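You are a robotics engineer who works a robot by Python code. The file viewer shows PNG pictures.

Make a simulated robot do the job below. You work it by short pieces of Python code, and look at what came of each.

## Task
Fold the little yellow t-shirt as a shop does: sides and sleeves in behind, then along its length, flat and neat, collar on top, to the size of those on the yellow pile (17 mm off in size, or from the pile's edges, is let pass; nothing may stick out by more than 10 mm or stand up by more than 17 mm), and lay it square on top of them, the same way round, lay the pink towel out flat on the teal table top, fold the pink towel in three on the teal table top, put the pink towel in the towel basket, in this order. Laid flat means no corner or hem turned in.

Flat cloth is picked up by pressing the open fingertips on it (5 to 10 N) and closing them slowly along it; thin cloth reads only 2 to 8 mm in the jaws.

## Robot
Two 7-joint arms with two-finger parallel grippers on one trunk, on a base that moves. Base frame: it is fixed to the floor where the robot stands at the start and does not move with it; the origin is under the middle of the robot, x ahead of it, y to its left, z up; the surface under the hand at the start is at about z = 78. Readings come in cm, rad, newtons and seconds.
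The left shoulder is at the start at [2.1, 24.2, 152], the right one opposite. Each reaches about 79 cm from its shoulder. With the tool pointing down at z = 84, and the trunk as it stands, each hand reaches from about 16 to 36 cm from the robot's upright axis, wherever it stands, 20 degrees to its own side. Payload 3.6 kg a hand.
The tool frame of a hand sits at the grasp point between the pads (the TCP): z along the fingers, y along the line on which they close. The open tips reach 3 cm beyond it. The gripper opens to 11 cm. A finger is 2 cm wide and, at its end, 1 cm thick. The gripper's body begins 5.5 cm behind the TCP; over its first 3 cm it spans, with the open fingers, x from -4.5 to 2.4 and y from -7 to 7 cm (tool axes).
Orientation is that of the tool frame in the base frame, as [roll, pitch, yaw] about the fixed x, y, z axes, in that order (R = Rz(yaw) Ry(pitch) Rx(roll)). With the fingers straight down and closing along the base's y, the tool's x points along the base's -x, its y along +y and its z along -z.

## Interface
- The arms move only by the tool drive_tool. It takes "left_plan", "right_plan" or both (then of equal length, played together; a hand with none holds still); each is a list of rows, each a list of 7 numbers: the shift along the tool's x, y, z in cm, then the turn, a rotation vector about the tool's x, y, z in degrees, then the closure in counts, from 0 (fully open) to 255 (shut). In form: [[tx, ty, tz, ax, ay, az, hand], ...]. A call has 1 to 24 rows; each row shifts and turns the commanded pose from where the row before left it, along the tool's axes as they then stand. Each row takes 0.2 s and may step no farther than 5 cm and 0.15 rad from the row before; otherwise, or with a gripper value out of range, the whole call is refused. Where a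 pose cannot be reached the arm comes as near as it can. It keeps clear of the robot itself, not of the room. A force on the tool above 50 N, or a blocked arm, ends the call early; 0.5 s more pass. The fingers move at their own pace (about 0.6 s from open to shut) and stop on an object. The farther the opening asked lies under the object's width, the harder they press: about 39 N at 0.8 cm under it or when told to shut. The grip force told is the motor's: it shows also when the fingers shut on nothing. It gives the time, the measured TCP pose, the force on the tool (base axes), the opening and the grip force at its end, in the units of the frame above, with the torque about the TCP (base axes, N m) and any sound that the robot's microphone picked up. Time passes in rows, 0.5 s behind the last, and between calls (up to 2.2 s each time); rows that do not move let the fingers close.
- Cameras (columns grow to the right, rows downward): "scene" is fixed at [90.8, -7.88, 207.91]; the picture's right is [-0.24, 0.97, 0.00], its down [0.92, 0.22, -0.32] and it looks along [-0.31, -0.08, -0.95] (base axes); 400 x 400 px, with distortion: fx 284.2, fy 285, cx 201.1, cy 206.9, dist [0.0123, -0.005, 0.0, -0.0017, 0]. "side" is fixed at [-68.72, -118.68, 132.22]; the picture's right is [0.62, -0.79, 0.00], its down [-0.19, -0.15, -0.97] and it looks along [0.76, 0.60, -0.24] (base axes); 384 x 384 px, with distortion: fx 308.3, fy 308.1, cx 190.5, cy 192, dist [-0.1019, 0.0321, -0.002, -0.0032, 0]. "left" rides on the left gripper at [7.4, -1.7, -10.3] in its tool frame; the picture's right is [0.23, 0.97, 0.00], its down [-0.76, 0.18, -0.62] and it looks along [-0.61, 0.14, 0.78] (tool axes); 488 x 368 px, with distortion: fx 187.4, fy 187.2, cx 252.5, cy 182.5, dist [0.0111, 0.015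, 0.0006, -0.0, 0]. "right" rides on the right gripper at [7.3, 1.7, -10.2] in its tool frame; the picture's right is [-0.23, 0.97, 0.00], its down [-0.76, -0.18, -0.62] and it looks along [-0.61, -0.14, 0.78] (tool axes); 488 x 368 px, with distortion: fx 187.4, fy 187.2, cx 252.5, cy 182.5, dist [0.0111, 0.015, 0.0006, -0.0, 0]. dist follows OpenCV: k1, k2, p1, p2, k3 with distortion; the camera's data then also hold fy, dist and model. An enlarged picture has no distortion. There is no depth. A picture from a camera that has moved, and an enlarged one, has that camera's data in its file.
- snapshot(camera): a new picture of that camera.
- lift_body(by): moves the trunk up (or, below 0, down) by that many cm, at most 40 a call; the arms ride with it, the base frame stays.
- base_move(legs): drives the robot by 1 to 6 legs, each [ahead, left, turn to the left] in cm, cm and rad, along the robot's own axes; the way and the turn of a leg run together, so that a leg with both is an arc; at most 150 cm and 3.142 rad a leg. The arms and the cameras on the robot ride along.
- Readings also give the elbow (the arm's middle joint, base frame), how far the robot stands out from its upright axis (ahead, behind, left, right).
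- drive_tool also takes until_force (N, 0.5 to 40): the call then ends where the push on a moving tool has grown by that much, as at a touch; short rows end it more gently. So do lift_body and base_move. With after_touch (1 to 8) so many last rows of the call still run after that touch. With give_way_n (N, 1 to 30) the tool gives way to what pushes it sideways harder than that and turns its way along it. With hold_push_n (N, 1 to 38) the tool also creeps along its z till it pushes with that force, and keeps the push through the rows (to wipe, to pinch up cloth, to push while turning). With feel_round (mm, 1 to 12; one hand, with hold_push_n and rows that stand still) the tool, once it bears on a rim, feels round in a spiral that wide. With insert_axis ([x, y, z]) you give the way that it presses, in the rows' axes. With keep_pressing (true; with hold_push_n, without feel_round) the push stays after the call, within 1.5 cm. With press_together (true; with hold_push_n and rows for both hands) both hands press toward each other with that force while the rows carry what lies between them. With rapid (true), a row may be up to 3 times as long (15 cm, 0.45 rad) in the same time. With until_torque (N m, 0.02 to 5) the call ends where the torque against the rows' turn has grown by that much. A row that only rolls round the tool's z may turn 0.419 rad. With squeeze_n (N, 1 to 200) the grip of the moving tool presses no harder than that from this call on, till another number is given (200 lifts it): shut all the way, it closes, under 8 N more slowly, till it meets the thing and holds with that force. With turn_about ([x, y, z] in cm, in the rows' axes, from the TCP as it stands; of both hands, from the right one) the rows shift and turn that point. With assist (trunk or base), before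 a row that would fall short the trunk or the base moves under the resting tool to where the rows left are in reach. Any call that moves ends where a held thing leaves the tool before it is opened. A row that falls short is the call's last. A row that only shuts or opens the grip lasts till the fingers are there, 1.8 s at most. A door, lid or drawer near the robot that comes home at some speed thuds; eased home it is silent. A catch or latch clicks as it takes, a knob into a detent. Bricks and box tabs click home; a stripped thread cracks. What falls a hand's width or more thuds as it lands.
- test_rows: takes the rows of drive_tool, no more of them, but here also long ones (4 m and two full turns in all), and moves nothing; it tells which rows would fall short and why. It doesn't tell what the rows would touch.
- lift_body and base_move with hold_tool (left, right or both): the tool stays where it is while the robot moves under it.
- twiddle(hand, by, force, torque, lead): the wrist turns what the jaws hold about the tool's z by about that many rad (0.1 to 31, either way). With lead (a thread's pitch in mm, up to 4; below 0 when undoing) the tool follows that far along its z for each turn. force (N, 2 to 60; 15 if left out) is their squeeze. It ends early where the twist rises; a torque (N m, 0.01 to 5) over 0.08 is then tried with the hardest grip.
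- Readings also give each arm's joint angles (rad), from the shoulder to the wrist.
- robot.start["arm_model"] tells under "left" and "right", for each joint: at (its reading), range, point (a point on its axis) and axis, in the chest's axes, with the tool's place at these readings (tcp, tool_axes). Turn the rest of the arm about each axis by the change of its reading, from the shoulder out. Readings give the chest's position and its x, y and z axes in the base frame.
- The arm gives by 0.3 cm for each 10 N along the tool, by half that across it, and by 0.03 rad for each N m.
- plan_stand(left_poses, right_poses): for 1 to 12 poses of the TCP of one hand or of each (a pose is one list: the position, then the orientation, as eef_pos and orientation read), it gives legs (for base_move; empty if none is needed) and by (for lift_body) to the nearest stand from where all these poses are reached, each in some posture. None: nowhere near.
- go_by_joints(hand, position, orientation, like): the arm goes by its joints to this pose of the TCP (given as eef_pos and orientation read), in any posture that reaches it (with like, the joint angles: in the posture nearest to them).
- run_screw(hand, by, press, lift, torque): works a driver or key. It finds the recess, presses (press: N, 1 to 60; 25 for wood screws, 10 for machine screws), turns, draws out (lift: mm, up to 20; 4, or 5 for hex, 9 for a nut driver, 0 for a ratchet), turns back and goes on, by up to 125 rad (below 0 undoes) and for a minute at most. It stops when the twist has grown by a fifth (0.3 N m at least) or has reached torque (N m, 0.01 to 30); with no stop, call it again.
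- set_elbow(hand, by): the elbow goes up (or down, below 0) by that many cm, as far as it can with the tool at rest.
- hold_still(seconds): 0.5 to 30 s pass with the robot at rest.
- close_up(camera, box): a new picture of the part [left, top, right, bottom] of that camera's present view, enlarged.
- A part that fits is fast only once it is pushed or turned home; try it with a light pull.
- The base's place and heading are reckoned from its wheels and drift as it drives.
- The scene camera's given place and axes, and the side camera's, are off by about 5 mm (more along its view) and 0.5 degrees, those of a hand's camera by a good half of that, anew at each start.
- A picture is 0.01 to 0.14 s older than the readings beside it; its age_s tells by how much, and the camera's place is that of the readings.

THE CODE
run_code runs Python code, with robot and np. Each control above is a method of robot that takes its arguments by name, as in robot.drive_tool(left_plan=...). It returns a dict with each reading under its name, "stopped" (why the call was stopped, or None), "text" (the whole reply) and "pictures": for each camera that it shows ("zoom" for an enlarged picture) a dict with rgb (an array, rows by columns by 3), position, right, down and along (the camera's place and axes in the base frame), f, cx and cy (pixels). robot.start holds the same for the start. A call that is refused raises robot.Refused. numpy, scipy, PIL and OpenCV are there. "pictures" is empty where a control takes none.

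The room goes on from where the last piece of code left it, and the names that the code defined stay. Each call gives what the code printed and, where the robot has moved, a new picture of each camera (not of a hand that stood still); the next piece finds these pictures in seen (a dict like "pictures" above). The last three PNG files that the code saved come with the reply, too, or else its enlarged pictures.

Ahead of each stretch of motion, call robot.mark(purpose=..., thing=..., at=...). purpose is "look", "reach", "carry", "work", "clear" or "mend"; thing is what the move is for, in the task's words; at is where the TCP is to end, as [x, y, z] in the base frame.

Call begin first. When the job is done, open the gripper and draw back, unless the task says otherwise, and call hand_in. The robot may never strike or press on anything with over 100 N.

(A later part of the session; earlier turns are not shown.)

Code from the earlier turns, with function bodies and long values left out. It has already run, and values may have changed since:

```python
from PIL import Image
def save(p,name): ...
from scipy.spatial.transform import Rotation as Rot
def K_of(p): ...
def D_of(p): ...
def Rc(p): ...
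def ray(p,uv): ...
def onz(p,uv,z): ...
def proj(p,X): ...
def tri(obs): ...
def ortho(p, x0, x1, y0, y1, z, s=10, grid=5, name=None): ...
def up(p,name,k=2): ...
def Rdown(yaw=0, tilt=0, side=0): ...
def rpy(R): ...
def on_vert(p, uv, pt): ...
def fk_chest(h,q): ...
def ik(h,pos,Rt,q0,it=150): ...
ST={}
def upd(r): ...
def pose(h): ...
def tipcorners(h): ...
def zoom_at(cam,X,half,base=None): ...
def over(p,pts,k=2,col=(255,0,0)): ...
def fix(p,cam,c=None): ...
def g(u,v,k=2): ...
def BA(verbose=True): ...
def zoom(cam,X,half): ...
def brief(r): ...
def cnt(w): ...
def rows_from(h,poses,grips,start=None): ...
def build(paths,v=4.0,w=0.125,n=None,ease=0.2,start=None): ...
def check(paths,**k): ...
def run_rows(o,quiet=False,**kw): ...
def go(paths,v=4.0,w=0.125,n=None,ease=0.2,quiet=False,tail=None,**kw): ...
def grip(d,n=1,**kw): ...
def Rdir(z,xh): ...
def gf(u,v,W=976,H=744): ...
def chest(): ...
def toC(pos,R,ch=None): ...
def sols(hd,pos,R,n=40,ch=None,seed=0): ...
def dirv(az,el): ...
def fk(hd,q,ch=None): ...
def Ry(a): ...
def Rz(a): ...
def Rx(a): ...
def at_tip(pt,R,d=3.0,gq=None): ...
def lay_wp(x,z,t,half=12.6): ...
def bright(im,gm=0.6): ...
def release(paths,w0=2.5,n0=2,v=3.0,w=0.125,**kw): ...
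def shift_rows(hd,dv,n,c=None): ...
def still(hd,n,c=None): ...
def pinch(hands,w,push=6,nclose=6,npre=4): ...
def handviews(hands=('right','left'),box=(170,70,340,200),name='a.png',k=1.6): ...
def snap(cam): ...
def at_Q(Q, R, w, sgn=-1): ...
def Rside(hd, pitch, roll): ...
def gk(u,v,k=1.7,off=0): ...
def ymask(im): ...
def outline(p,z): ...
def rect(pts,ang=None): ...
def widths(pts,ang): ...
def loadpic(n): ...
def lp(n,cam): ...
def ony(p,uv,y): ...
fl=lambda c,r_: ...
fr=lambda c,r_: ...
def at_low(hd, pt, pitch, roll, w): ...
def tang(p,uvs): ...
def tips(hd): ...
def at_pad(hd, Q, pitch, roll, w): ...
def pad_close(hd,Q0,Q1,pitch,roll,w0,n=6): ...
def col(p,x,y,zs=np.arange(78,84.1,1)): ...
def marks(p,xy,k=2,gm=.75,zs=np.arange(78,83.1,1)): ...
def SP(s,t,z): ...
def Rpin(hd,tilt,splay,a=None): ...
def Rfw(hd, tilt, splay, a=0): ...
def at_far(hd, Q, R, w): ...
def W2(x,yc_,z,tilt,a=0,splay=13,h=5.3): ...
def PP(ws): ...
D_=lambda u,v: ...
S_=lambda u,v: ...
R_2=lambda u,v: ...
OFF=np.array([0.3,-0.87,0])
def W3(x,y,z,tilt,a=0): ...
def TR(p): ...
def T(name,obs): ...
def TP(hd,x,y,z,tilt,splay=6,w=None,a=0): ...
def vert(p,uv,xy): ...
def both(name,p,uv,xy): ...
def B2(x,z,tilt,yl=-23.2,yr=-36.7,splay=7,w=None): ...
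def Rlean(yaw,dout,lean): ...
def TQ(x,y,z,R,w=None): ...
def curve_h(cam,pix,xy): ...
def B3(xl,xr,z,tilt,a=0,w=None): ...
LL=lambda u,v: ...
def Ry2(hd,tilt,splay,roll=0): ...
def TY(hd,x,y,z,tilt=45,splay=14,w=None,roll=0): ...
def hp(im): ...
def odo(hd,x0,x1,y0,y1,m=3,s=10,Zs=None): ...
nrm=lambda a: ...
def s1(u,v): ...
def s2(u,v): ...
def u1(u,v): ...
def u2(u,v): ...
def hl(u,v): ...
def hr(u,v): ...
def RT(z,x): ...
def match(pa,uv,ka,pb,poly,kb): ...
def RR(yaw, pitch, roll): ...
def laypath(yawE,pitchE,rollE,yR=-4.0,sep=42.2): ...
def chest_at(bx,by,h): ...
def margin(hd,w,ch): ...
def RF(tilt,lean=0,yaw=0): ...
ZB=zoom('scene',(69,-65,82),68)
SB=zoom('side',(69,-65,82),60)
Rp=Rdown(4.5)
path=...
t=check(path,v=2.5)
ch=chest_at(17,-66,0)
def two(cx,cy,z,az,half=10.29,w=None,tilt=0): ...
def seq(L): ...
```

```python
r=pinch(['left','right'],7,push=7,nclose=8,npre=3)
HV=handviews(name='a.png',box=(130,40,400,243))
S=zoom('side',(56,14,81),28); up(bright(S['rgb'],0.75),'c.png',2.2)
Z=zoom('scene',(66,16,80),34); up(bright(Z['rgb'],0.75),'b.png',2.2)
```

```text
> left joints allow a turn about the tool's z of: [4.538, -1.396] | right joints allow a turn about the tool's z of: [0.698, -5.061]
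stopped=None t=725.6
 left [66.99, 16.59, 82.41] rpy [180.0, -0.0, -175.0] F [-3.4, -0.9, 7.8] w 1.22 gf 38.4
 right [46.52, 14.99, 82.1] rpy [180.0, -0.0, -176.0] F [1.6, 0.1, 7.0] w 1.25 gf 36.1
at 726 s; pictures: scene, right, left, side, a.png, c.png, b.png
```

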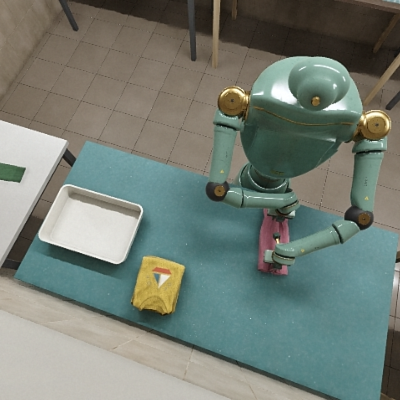

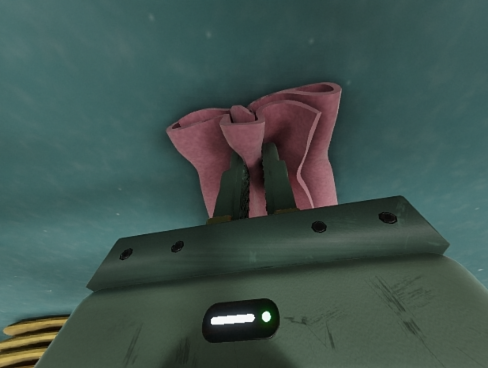

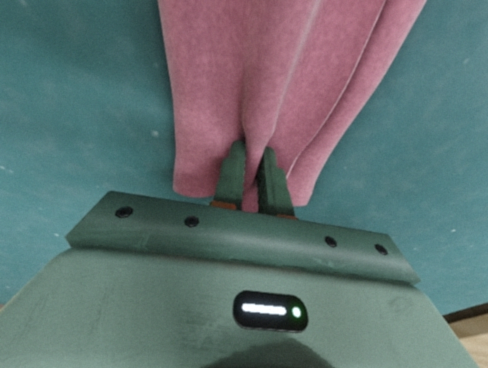

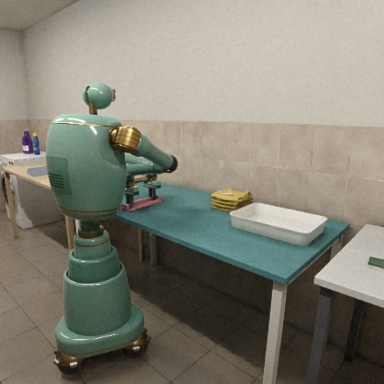

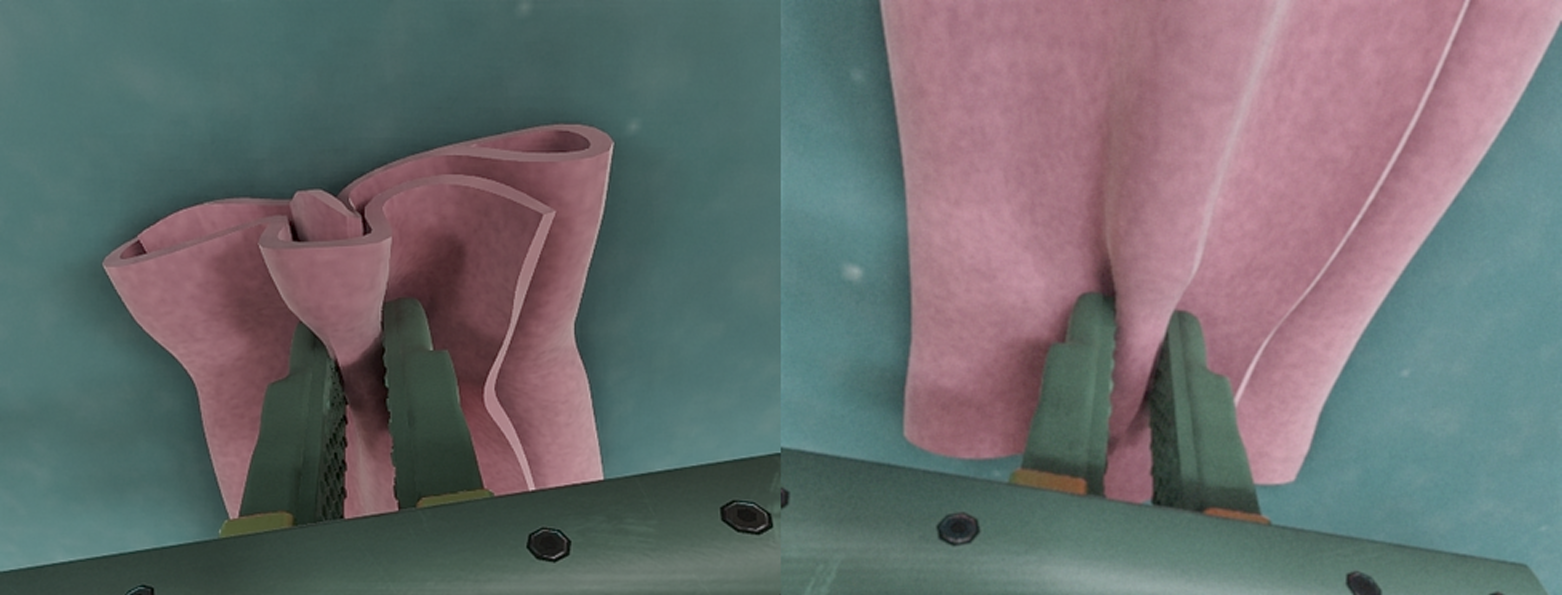

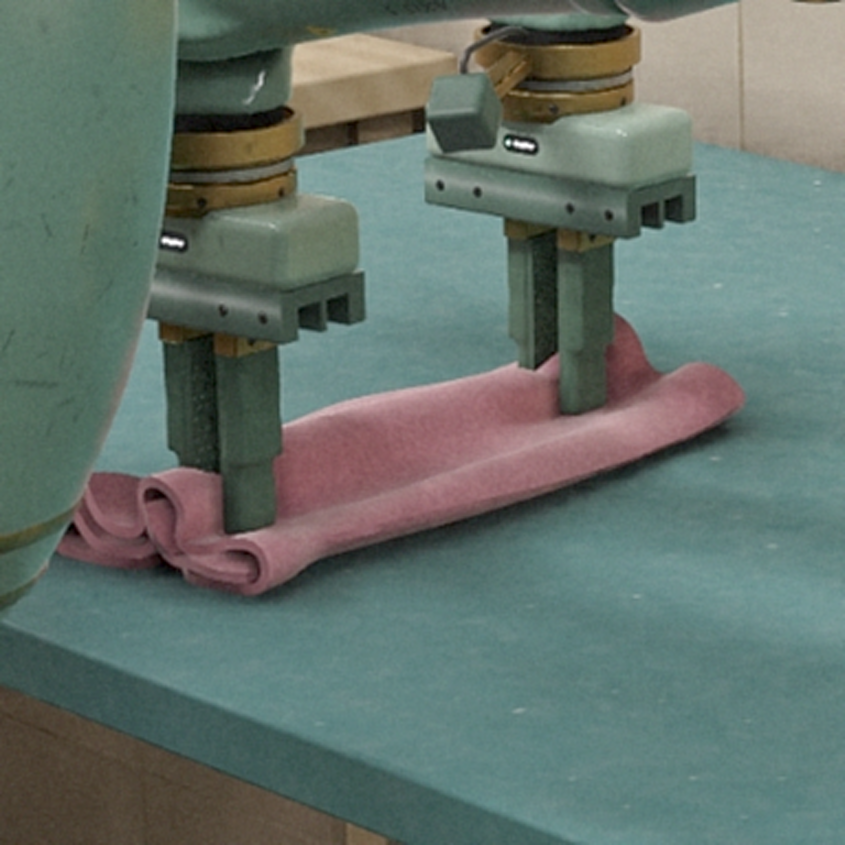

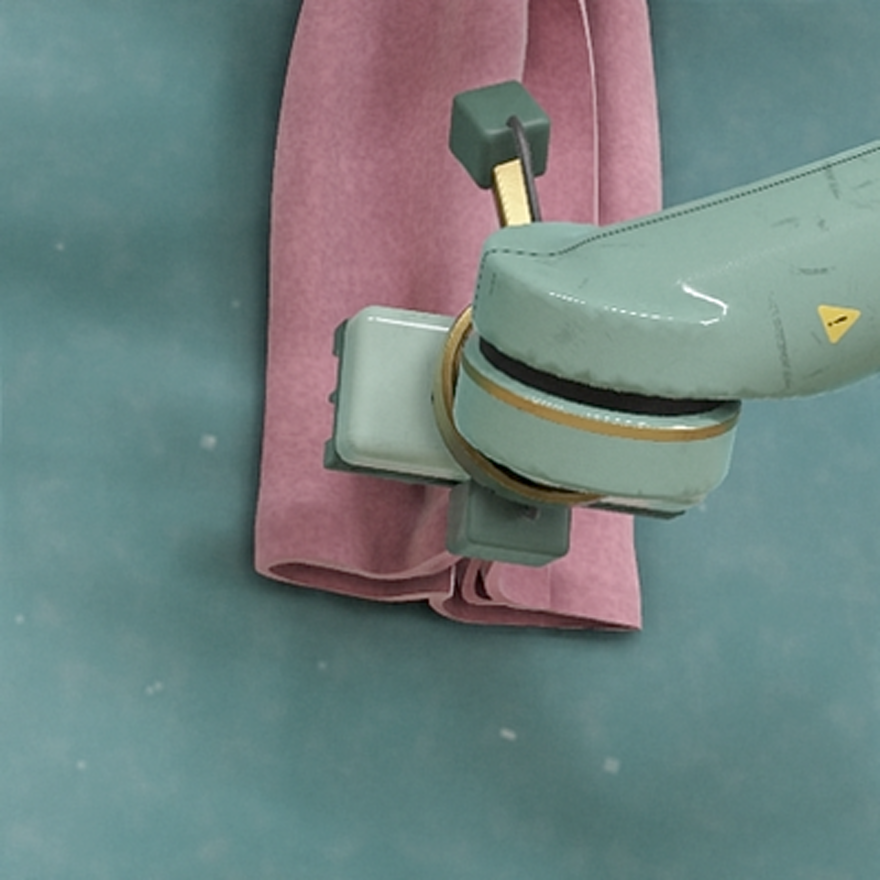

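```python
robot.mark(purpose='carry',thing='pink towel',at=[69.5,-55.8,82.6])
path=seq([two(56.5,15.5,83,5,half=10.15),two(57.2,15.3,88.5,14,half=10.1)])
t=check(path,v=2.5)
if 'short' not in t:
    r=go(path,v=2.5)
    HV=handviews(name='a.png',box=(130,40,400,243))
    S=zoom('side',(56,14,85),28); up(bright(S['rgb'],0.75),'c.png',2.2)
```

```text
5 rows: every row is in reach
  > left joints allow a turn about the tool's z of: [4.887, -1.222] | right joints allow a turn about the tool's z of: [0.873, -5.411]
stopped=None t=727.1
 left [67.3, 18.12, 91.1] rpy [-180.0, 0.0, -167.0] F [-0.5, -0.1, -1.1] w 1.14 gf 35.5
 right [47.71, 13.03, 91.22] rpy [-180.0, 0.0, -167.0] F [0.0, 0.4, -0.6] w 1.17 gf 33.5
at 728 s; pictures: scene, right, left, side, a.png, c.png
```

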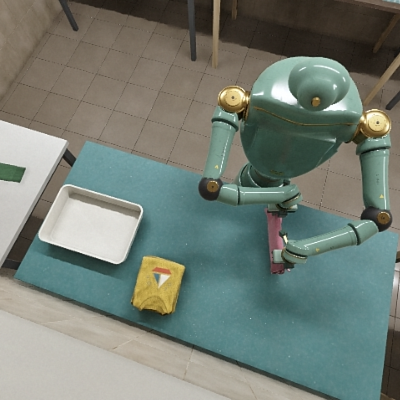

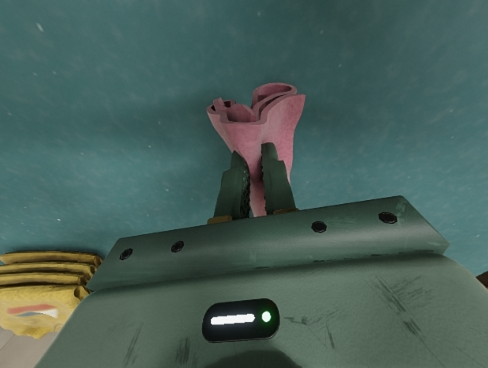

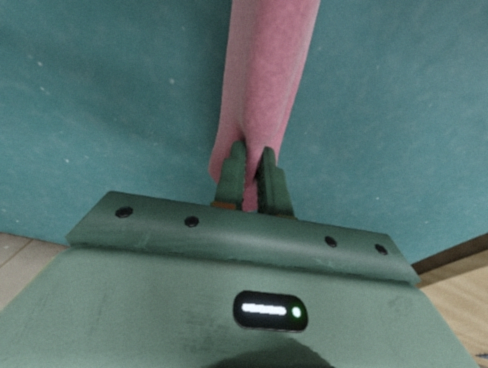

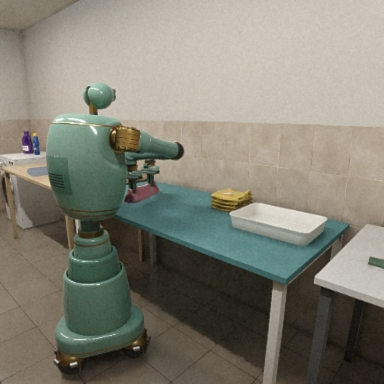

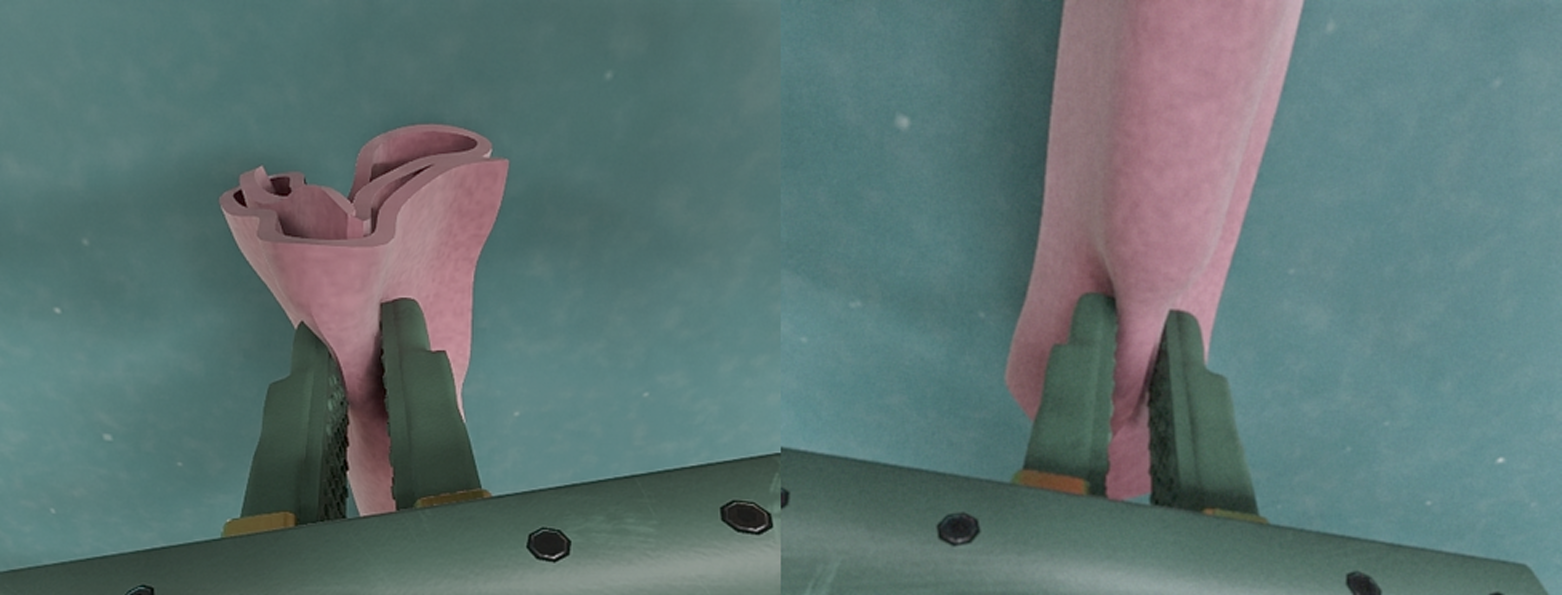

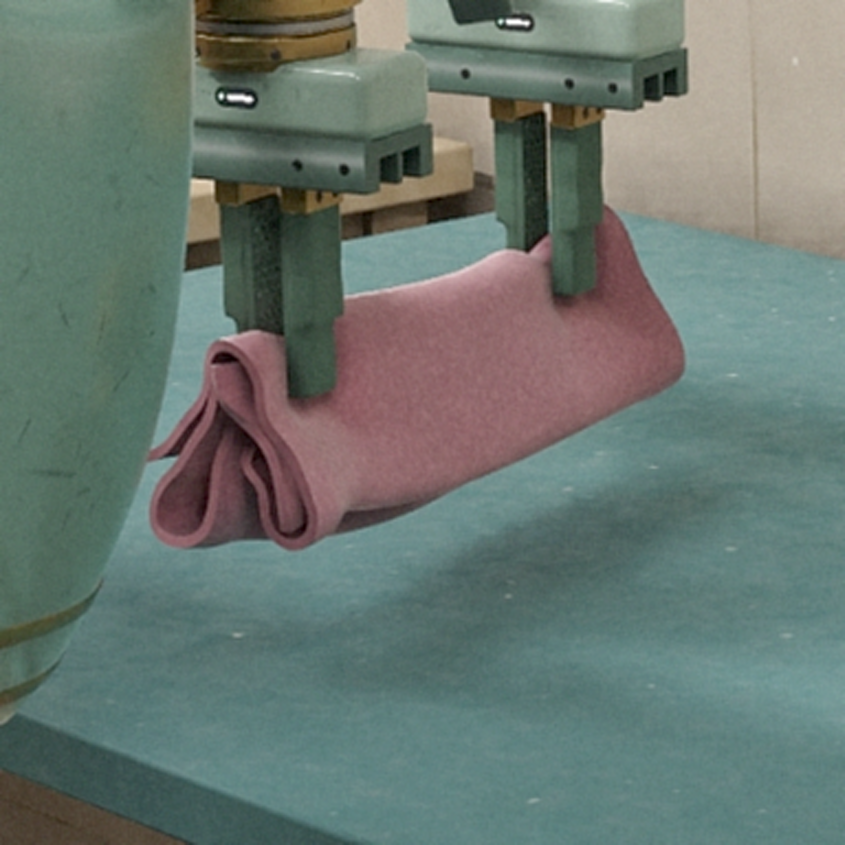

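```python
path=seq([two(60,14.3,94,40,half=10.1),two(63.5,12.5,96,65,half=10.1,tilt=5),two(65.5,11,96,86,half=10.1,tilt=12)])
print(path['left'][-1][1].round(2))
t=check(path,v=3)
if 'short' not in t:
    r=go(path,v=3); print(ST['left_joint angles'])
    if not r['stopped'] and min(r['left_width'],r['right_width'])>0.8:
        r=robot.base_move(legs=[[-0.8,-76.5,0]]); brief(r); print(r['robot x, y, heading'])
    HV=handviews(name='a.png',box=(100,20,430,268))
    ZB=zoom('scene',(67,-65,90),68); Image.fromarray(over(ZB,np.vstack([tips('left'),tips('right')])-OFF,2.4)).save('b.png')
    SB=zoom('side',(67,-65,88),60); Image.fromarray(over(SB,np.vstack([tips('left'),tips('right')])-OFF,2.4)).save('c.png')
```

```text
[[-0.08 -0.98 -0.21]
 [-1.    0.08  0.02]
 [ 0.    0.21 -0.98]]
13 rows: every row is in reach
  > left joints allow a turn about the tool's z of: [6.283, -0.349] | right joints allow a turn about the tool's z of: [3.316, -3.665]
stopped=None t=730.5
 left [67.21, 21.42, 98.97] rpy [168.0, -0.0, -94.0] F [0.3, -0.7, -0.7] w 1.12 gf 33.8
 right [65.78, 1.32, 98.87] rpy [168.0, -0.0, -94.0] F [-0.4, 0.6, -0.2] w 1.12 gf 31.0
[1.74, 0.342, -1.791, 1.304, 2.41, -1.84, 2.997]
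stopped=stopped in leg 1: the robot was blocked (the scanner: something stands in the base's way); the commanded pose is now the measured one t=739.0
 left [67.52, -46.9, 98.94] rpy [168.0, 0.0, -94.0] F [0.3, -0.9, -0.8] w 1.12 gf 34.0
 right [66.09, -67.05, 98.87] rpy [168.0, 0.0, -94.0] F [-0.2, 1.1, -0.2] w 1.12 gf 31.2
[15.93, -58.49, 0.008]
at 739 s; pictures: scene, right, left, side, a.png, b.png, c.png
```

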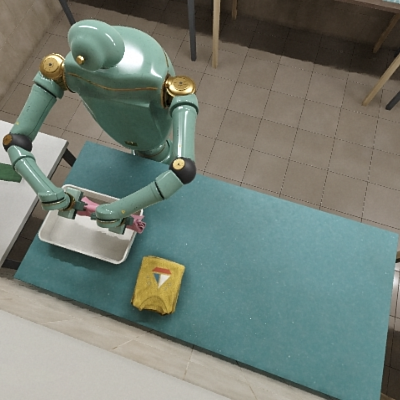

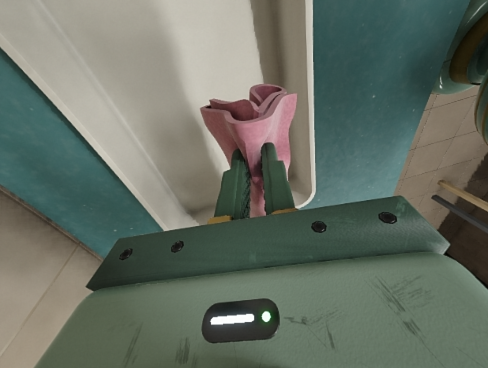

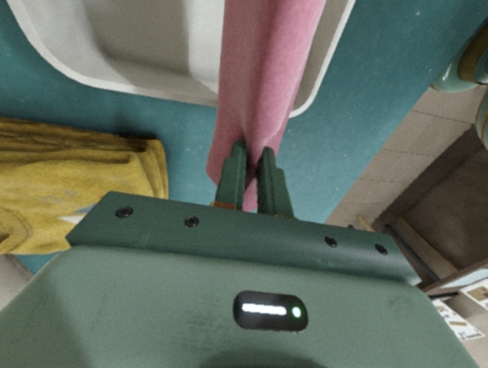

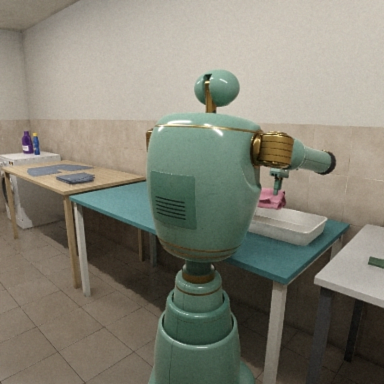

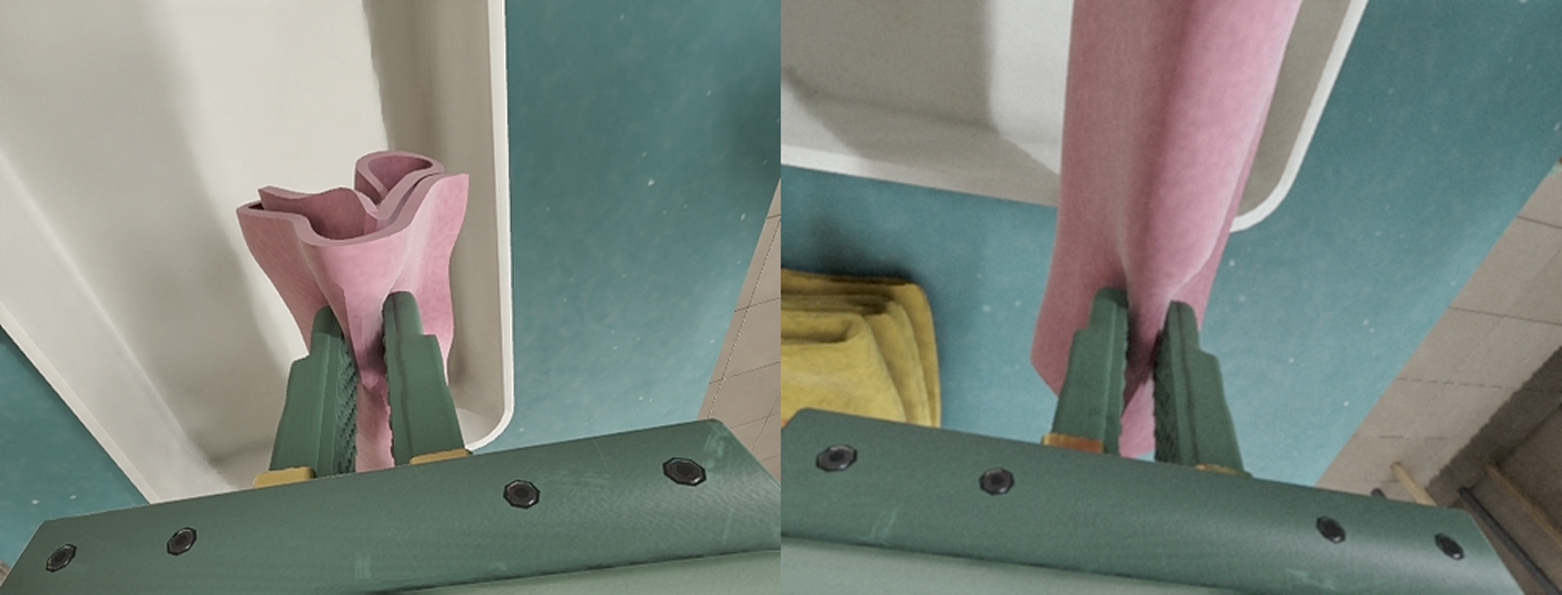

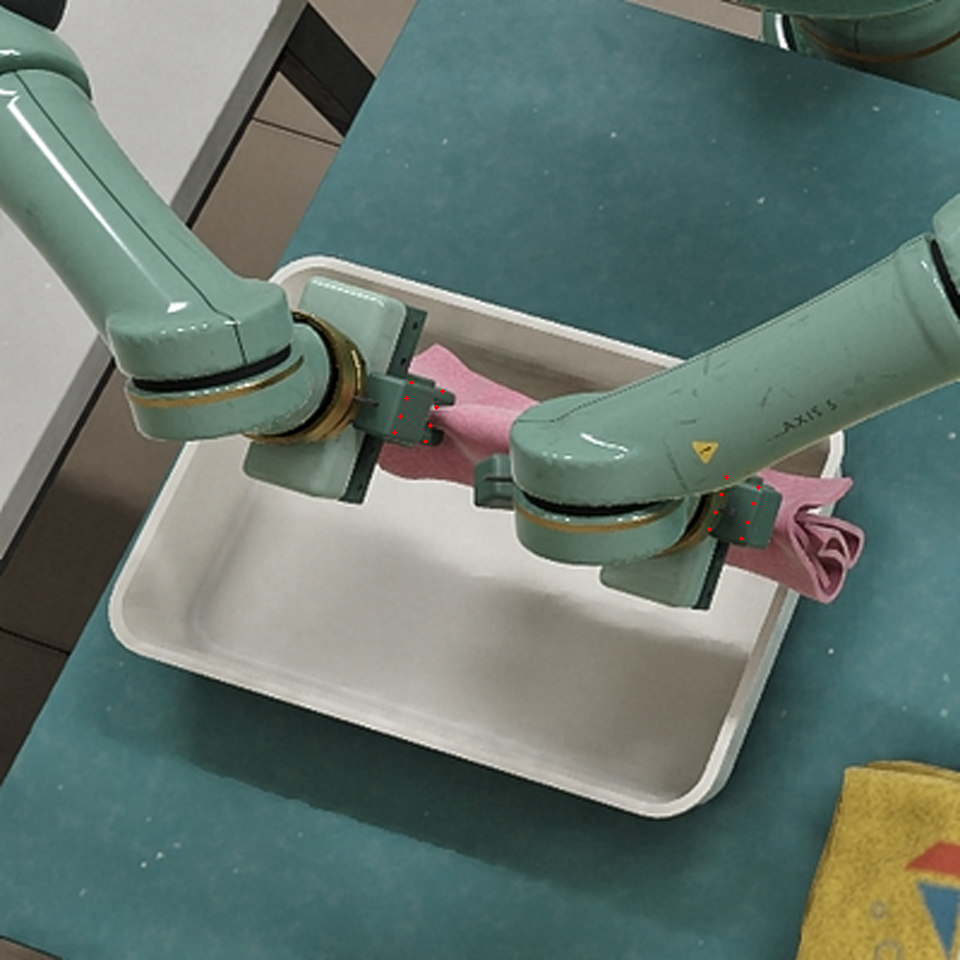

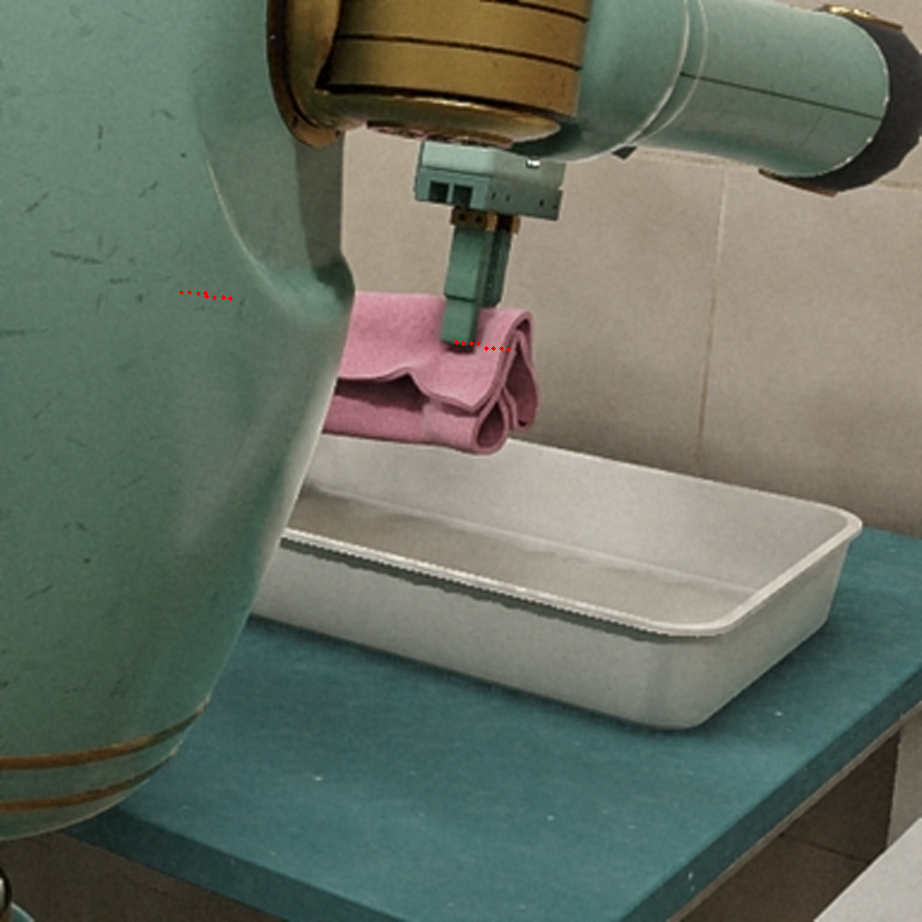

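```python
OFF[:]=[0.1,-0.4,0]
print(ST['left_joint angles'])
for az,cy in [(86,-65.5),(80,-65),(76,-64.5)]:
  for tl in (-28,20):
    print(az,cy,tl,end=' ')
    s=-np.sign(tl)
    check(seq([two(66,-62,94,az,half=10.1,tilt=tl*0.3),two(69-s*3.5,cy,88,az,half=10.1,tilt=tl),two(69-s*3,cy,84.5,az,half=10.1,tilt=tl),two(69,cy,82.5,az,half=10.1,tilt=tl*0.6),two(69,cy,79.5,az,half=10.1,tilt=0)]),v=3)
```

```text
[1.74, 0.339, -1.794, 1.3, 2.414, -1.843, 3.0]
86 -65.5 -28 14 rows: left hand would fall short: row 6, 7, 8 (row 6: joint 3, 7 at its end (1 is at the shoulder); short by 2.2 cm and 0.105 rad; another posture of the arm reaches the last pose; with assist the robot looks for a place from which the rows are in reach)
86 -65.5 20 12 rows: left hand would fall short: row 6, 7 (row 6: the arm is stretched; short by 1.9 cm and 0.035 rad; another posture of the arm reaches the last pose; with assist the robot looks for a place from which the rows are in reach)
80 -65 -28 14 rows: left hand would fall short: row 6, 7, 8 (row 6: joint 3, 7 at its end (1 is at the shoulder); short by 0.7 cm and 0.035 rad; another posture of the arm reaches the last pose; with assist the robot looks for a place from which the rows are in reach)
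80 -65 20 12 rows: left hand would fall short: row 6, 7 (row 6: the arm is stretched; short by 2.6 cm and 0.052 rad; another posture of the arm reaches the last pose; with assist the robot looks for a place from which the rows are in reach)
76 -64.5 -28 14 rows: left hand would fall short: row 7, 8 (row 7: joint 3, 7 at its end (1 is at the shoulder); short by 2.4 cm and 0.105 rad; another posture of the arm reaches the last pose; with assist the robot looks for a place from which the rows are in reach)
76 -64.5 20 12 rows: left hand would fall short: row 6, 7 (row 6: the arm is stretched; short by 3.0 cm and 0.07 rad; another posture of the arm reaches the last pose; with assist the robot looks for a place from which the rows are in reach)
at 739 s; pictures: scene, side
```

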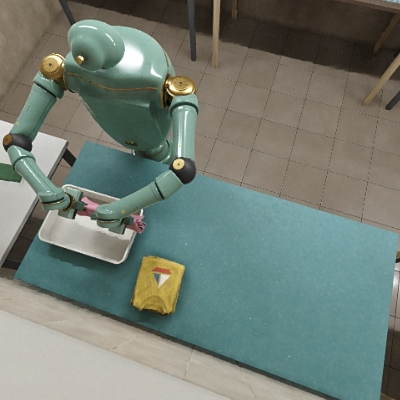

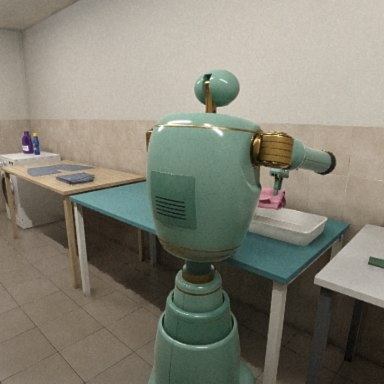

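```python
def two2(cx,cy,z,az,tilt=0,tw=0,w=None,half=10.1):
    d=two(cx,cy,z,az,half=half,w=w,tilt=tilt)
    u=np.array([np.cos(np.radians(az)),np.sin(np.radians(az))])
    d['left']=TQ(cx+half*u[0],cy+half*u[1],z,Rz(az-0.4-tw)@Rx(tilt)@Rdown(0),w); return d
for az,tw in [(86,0),(85,8),(84,14)]:
  for tl in (-15,-22):
    cy=-64.3; cx=68
    print(az,tw,tl,end=' ')
    check(seq([two2(65.5,-62.5,94,az,tl*0.2,tw*0.7),two2(cx-3.5,cy,88,az,tl,tw),two2(cx-3,cy,84.5,az,tl,tw),two2(cx,cy,82.5,az,tl*0.7,tw*0.8),two2(cx,cy,79.5,az,0,tw*0.3)]),v=3)
```

```text
86 0 -15 11 rows: left hand would fall short: row 6 (row 6: joint 3, 7 at its end (1 is at the shoulder); short by 3.0 cm and 0.07 rad; another posture of the arm reaches the last pose; with assist the robot looks for a place from which the rows are in reach)
86 0 -22 12 rows: left hand would fall short: row 5, 6, 7 (row 5: joint 3, 7 at its end (1 is at the shoulder); short by 0.9 cm and 0.035 rad; another posture of the arm reaches the last pose; with assist the robot looks for a place from which the rows are in reach)
85 8 -15 11 rows: left hand would fall short: row 6 (row 6: joint 3, 7 at its end (1 is at the shoulder); short by 0.8 cm and 0.017 rad; another posture of the arm reaches the last pose; with assist the robot looks for a place from which the rows are in reach)
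85 8 -22 13 rows: left hand would fall short: row 6, 7 (row 6: joint 3, 7 at its end (1 is at the shoulder); short by 1.1 cm and 0.052 rad; another posture of the arm reaches the last pose; with assist the robot looks for a place from which the rows are in reach)
84 14 -15 12 rows: every row is in reach
84 14 -22 13 rows: left hand would fall short: row 7 (row 7: joint 3, 7 at its end (1 is at the shoulder); short by 2.5 cm and 0.087 rad; another posture of the arm reaches the last pose; with assist the robot looks for a place from which the rows are in reach)
at 739 s; pictures: scene, side
```

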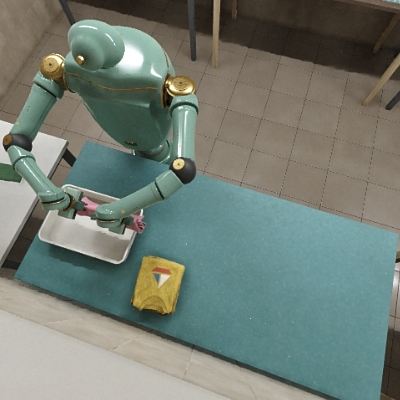

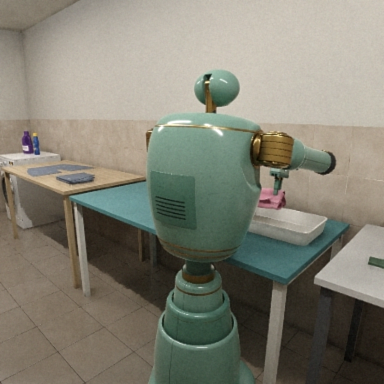

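```python
def ik_fix(h,pos,Rt,q0,j,val,it=120):
    q=np.array(q0,float); q[j]=val; idx=[i for i in range(7) if i!=j]
    for k in range(it):
        p,R,pts=fk_chest(h,q)
        e=np.r_[pos-p,20*Rot.from_matrix(Rt@R.T).as_rotvec()]
        if np.linalg.norm(e)<0.02: break
        J=np.array([np.r_[np.cross(a,p-o),20*a] for o,a in pts]).T[:,idx]
        dq=J.T@np.linalg.solve(J@J.T+1*np.eye(6),e); dq*=min(1,0.3/np.abs(dq).max()); q[idx]+=dq
    return q,np.linalg.norm(e)
qn=np.array(ST['left_joint angles'])
for nm,w in [('now',pose('left')),('88,-20',two2(64.5,-64.3,88,86,-20)['left']),('84.5,-20',two2(65,-64.3,84.5,86,-20)['left']),('84.5,0',two2(65,-64.3,84.5,86,0)['left']),('84.5,12',two2(70,-64.3,84.5,86,12)['left']),('final',two2(68,-64.3,79.5,86,0)['left'])]:
    pc,Rc_=toC(w[0],w[1]); out=[]
    for j3 in (-2.4,-2.1,-1.8,-1.5,-1.2,-0.9,-0.6,-0.3):
        q,e=ik_fix('left',pc,Rc_,qn,2,j3); out.append('%.2f(j2 %.1f)'%(q[6],q[1]) if e<0.1 else '--')
    print(nm,' '.join(out))
```

```text
now 2.61(j2 0.2) 2.82(j2 0.3) 2.99(j2 0.3) 3.16(j2 0.3) 3.34(j2 0.3) 3.69(j2 0.2) -- --
88,-20 3.54(j2 0.0) 3.52(j2 0.2) 3.49(j2 0.3) 3.45(j2 0.3) 3.38(j2 0.3) 3.26(j2 0.1) 2.99(j2 -0.1) 4.03(j2 -0.4)
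84.5,-20 3.55(j2 0.0) 3.50(j2 0.2) 3.45(j2 0.3) 3.38(j2 0.3) 3.28(j2 0.3) 3.13(j2 0.1) 2.86(j2 -0.1) 4.17(j2 -0.4)
84.5,0 2.84(j2 -0.0) 3.00(j2 0.1) 3.10(j2 0.2) 3.16(j2 0.2) 3.20(j2 0.2) 3.20(j2 0.1) 3.13(j2 -0.1) 3.97(j2 -0.3)
84.5,12 2.50(j2 -0.2) 2.59(j2 -0.2) 2.67(j2 -0.1) 2.72(j2 -0.1) 2.75(j2 -0.1) 2.77(j2 -0.2) 2.74(j2 -0.2) 4.25(j2 -0.3)
final 2.69(j2 -0.1) 2.82(j2 0.0) 2.90(j2 0.1) 2.93(j2 0.1) 2.93(j2 0.1) 2.89(j2 -0.0) 2.80(j2 -0.1) 4.28(j2 -0.3)
at 739 s; pictures: none, as the robot has not moved
```

```python
Z=zoom('scene',(66,-44,94),22); S=zoom('side',(65,-68,93),24)
HV=handviews(name='a.png',box=(170,60,340,190))
up(bright(Z['rgb'],0.75),'b.png',2.2); up(bright(S['rgb'],0.75),'c.png',2.2)
```

```text
at 739 s; pictures: a.png, b.png, c.png
```

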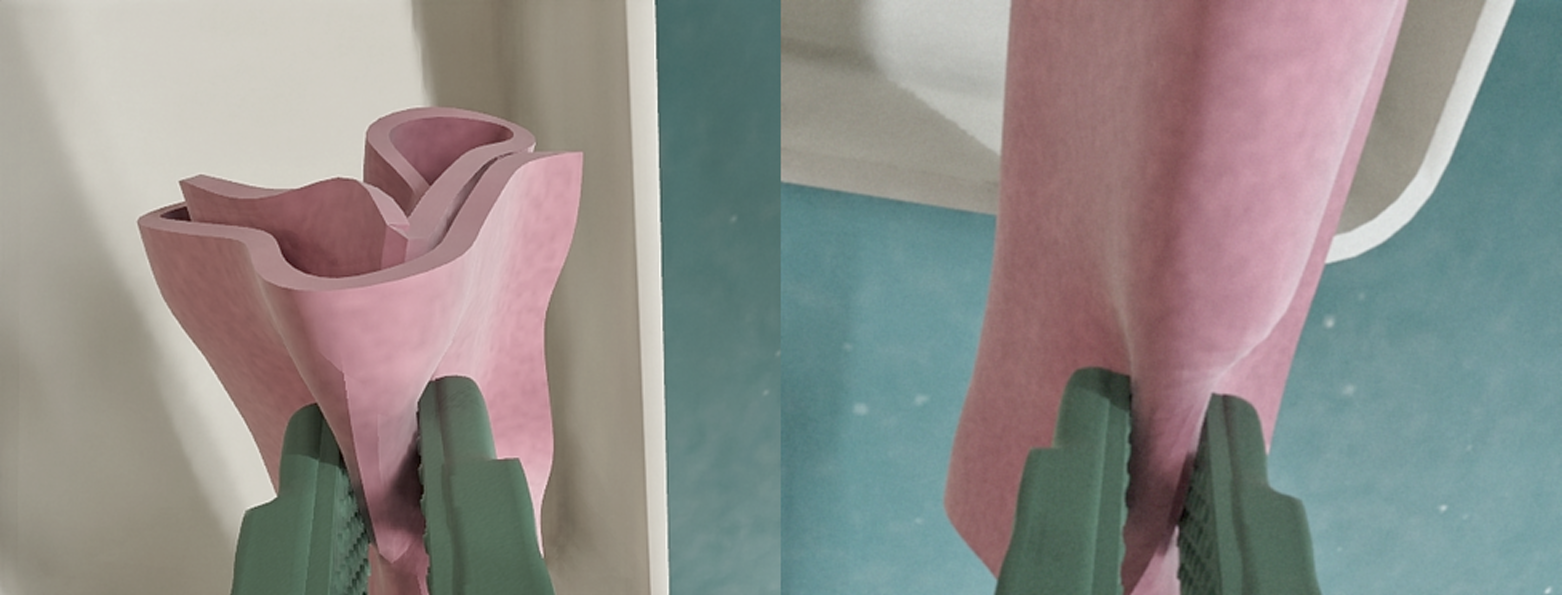

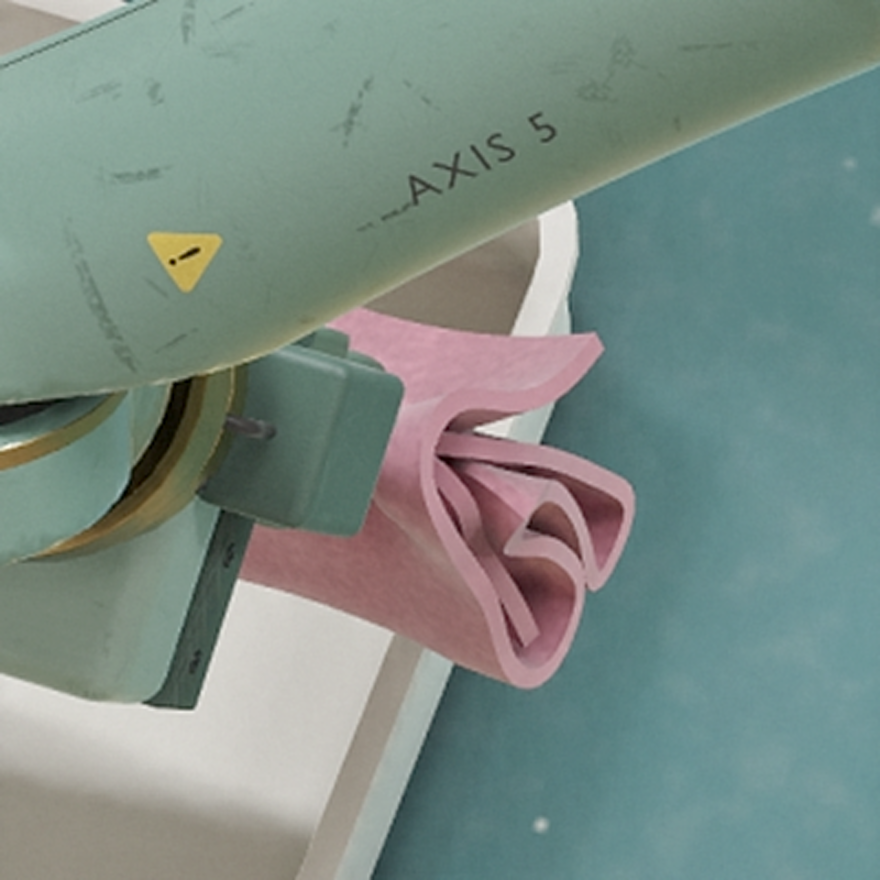

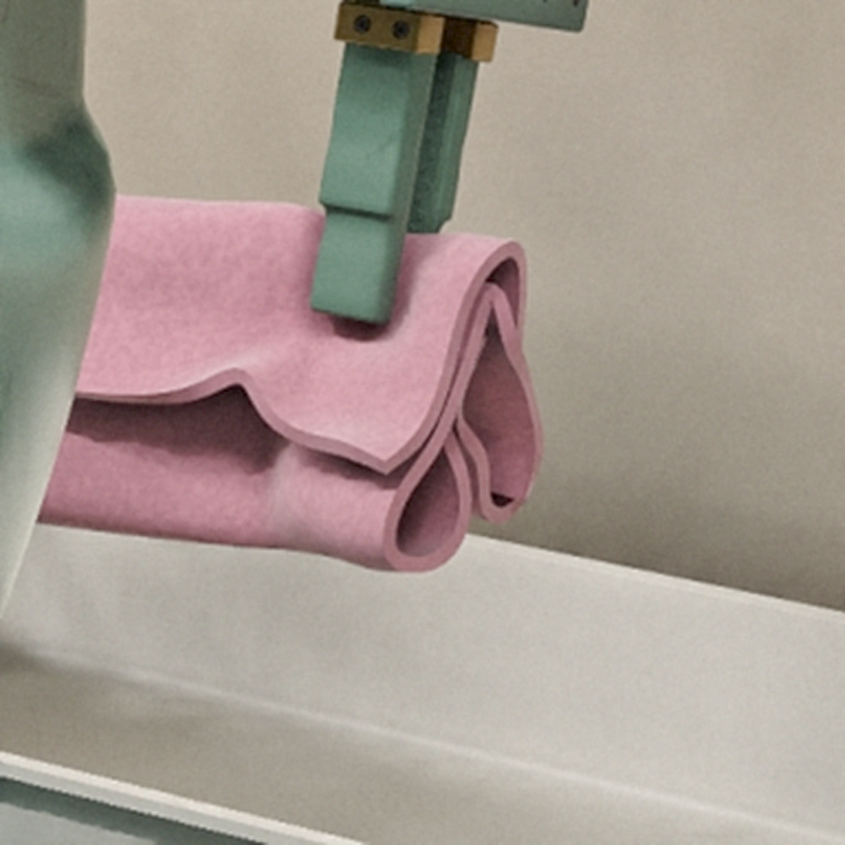

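```python
Hr=TR(HV['right']); Hl=TR(HV['left'])
T('near loop R',[(S,g(428,568,2.2)),(Hr,g(448,112,1.6))])
T('far loop R',[(S,g(500,518,2.2)),(Hr,g(145,218,1.6))])
T('flap corner R',[(S,g(386,465,2.2)),(Hr,g(578,155,1.6))])
T('far loop L',[(Z,g(535,687,2.2)),(Hl,g(946-780.8,510,1.6))])
for h in('left','right'):
    p,R=pose(h); print(h,(p+3*R[:,2]-OFF).round(2))
print(ony(Z,g(620,545,2.2),-42.0),ony(Z,g(535,687,2.2),-42.0),ony(Z,g(600,340,2.2),-42.0),ony(Z,g(425,440,2.2),-42.0))
print(ony(S,g(60,525,2.2),-57.5) )
```

```text
near loop R [ 61.7  -69.88  90.15] [0.18 0.18]
far loop R [ 68.15 -69.73  89.88] [0.5 0.5]
flap corner R [ 60.26 -69.1   93.17] [0.19 0.19]
far loop L [ 70.03 -41.46  91.14] [0.15 0.15]
left [ 66.8  -46.46  96.01]
right [ 65.37 -66.6   95.94]
[ 65.45767505 -42.          86.05999056] [ 69.52423871 -42.          89.1771753 ] [ 62.55342078 -42.          92.3283849 ] [ 67.56085551 -42.         101.69947588]
[ 65.31682445 -57.5         88.23819964]
at 739 s; pictures: none, as the robot has not moved
```

```python
cy=-65.0; az=85
A=[two2(65,-62.5,93.5,az,7,6),two2(64.6,cy,88.5,az,2,11),two2(65.4,cy,85.4,az,0,12),two2(67.5,cy,84.5,az,0,11),two2(69.2,cy,83.7,az,0,9)]
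B=[two2(68.5,cy,82.2,az,0,7),two2(68.1,cy,79.6,az,0,3)]
t=check(seq(A+B),v=2)
if 'short' not in t:
    r=go(seq(A),v=2)
    HV=handviews(name='a.png',box=(100,20,430,268))
    Z=zoom('scene',(68,-62,82),52); up(bright(Z['rgb'],0.9),'b.png',2.4)
    S=zoom('side',(67,-70,84),36); up(bright(S['rgb'],0.9),'c.png',2.2)
```

```text
15 rows: every row is in reach
  > left joints allow a turn about the tool's z of: [5.76, -0.524] | right joints allow a turn about the tool's z of: [2.967, -2.967] | stops so far: 1
stopped=None t=742.1
 left [70.13, -55.41, 86.66] rpy [180.0, -0.0, -104.0] F [0.0, -0.9, -0.8] w 1.1 gf 33.7
 right [68.41, -75.47, 86.63] rpy [180.0, 0.0, -95.0] F [-0.6, 0.6, -0.2] w 1.1 gf 30.8
at 742 s; pictures: scene, right, left, side, a.png, b.png, c.png
```

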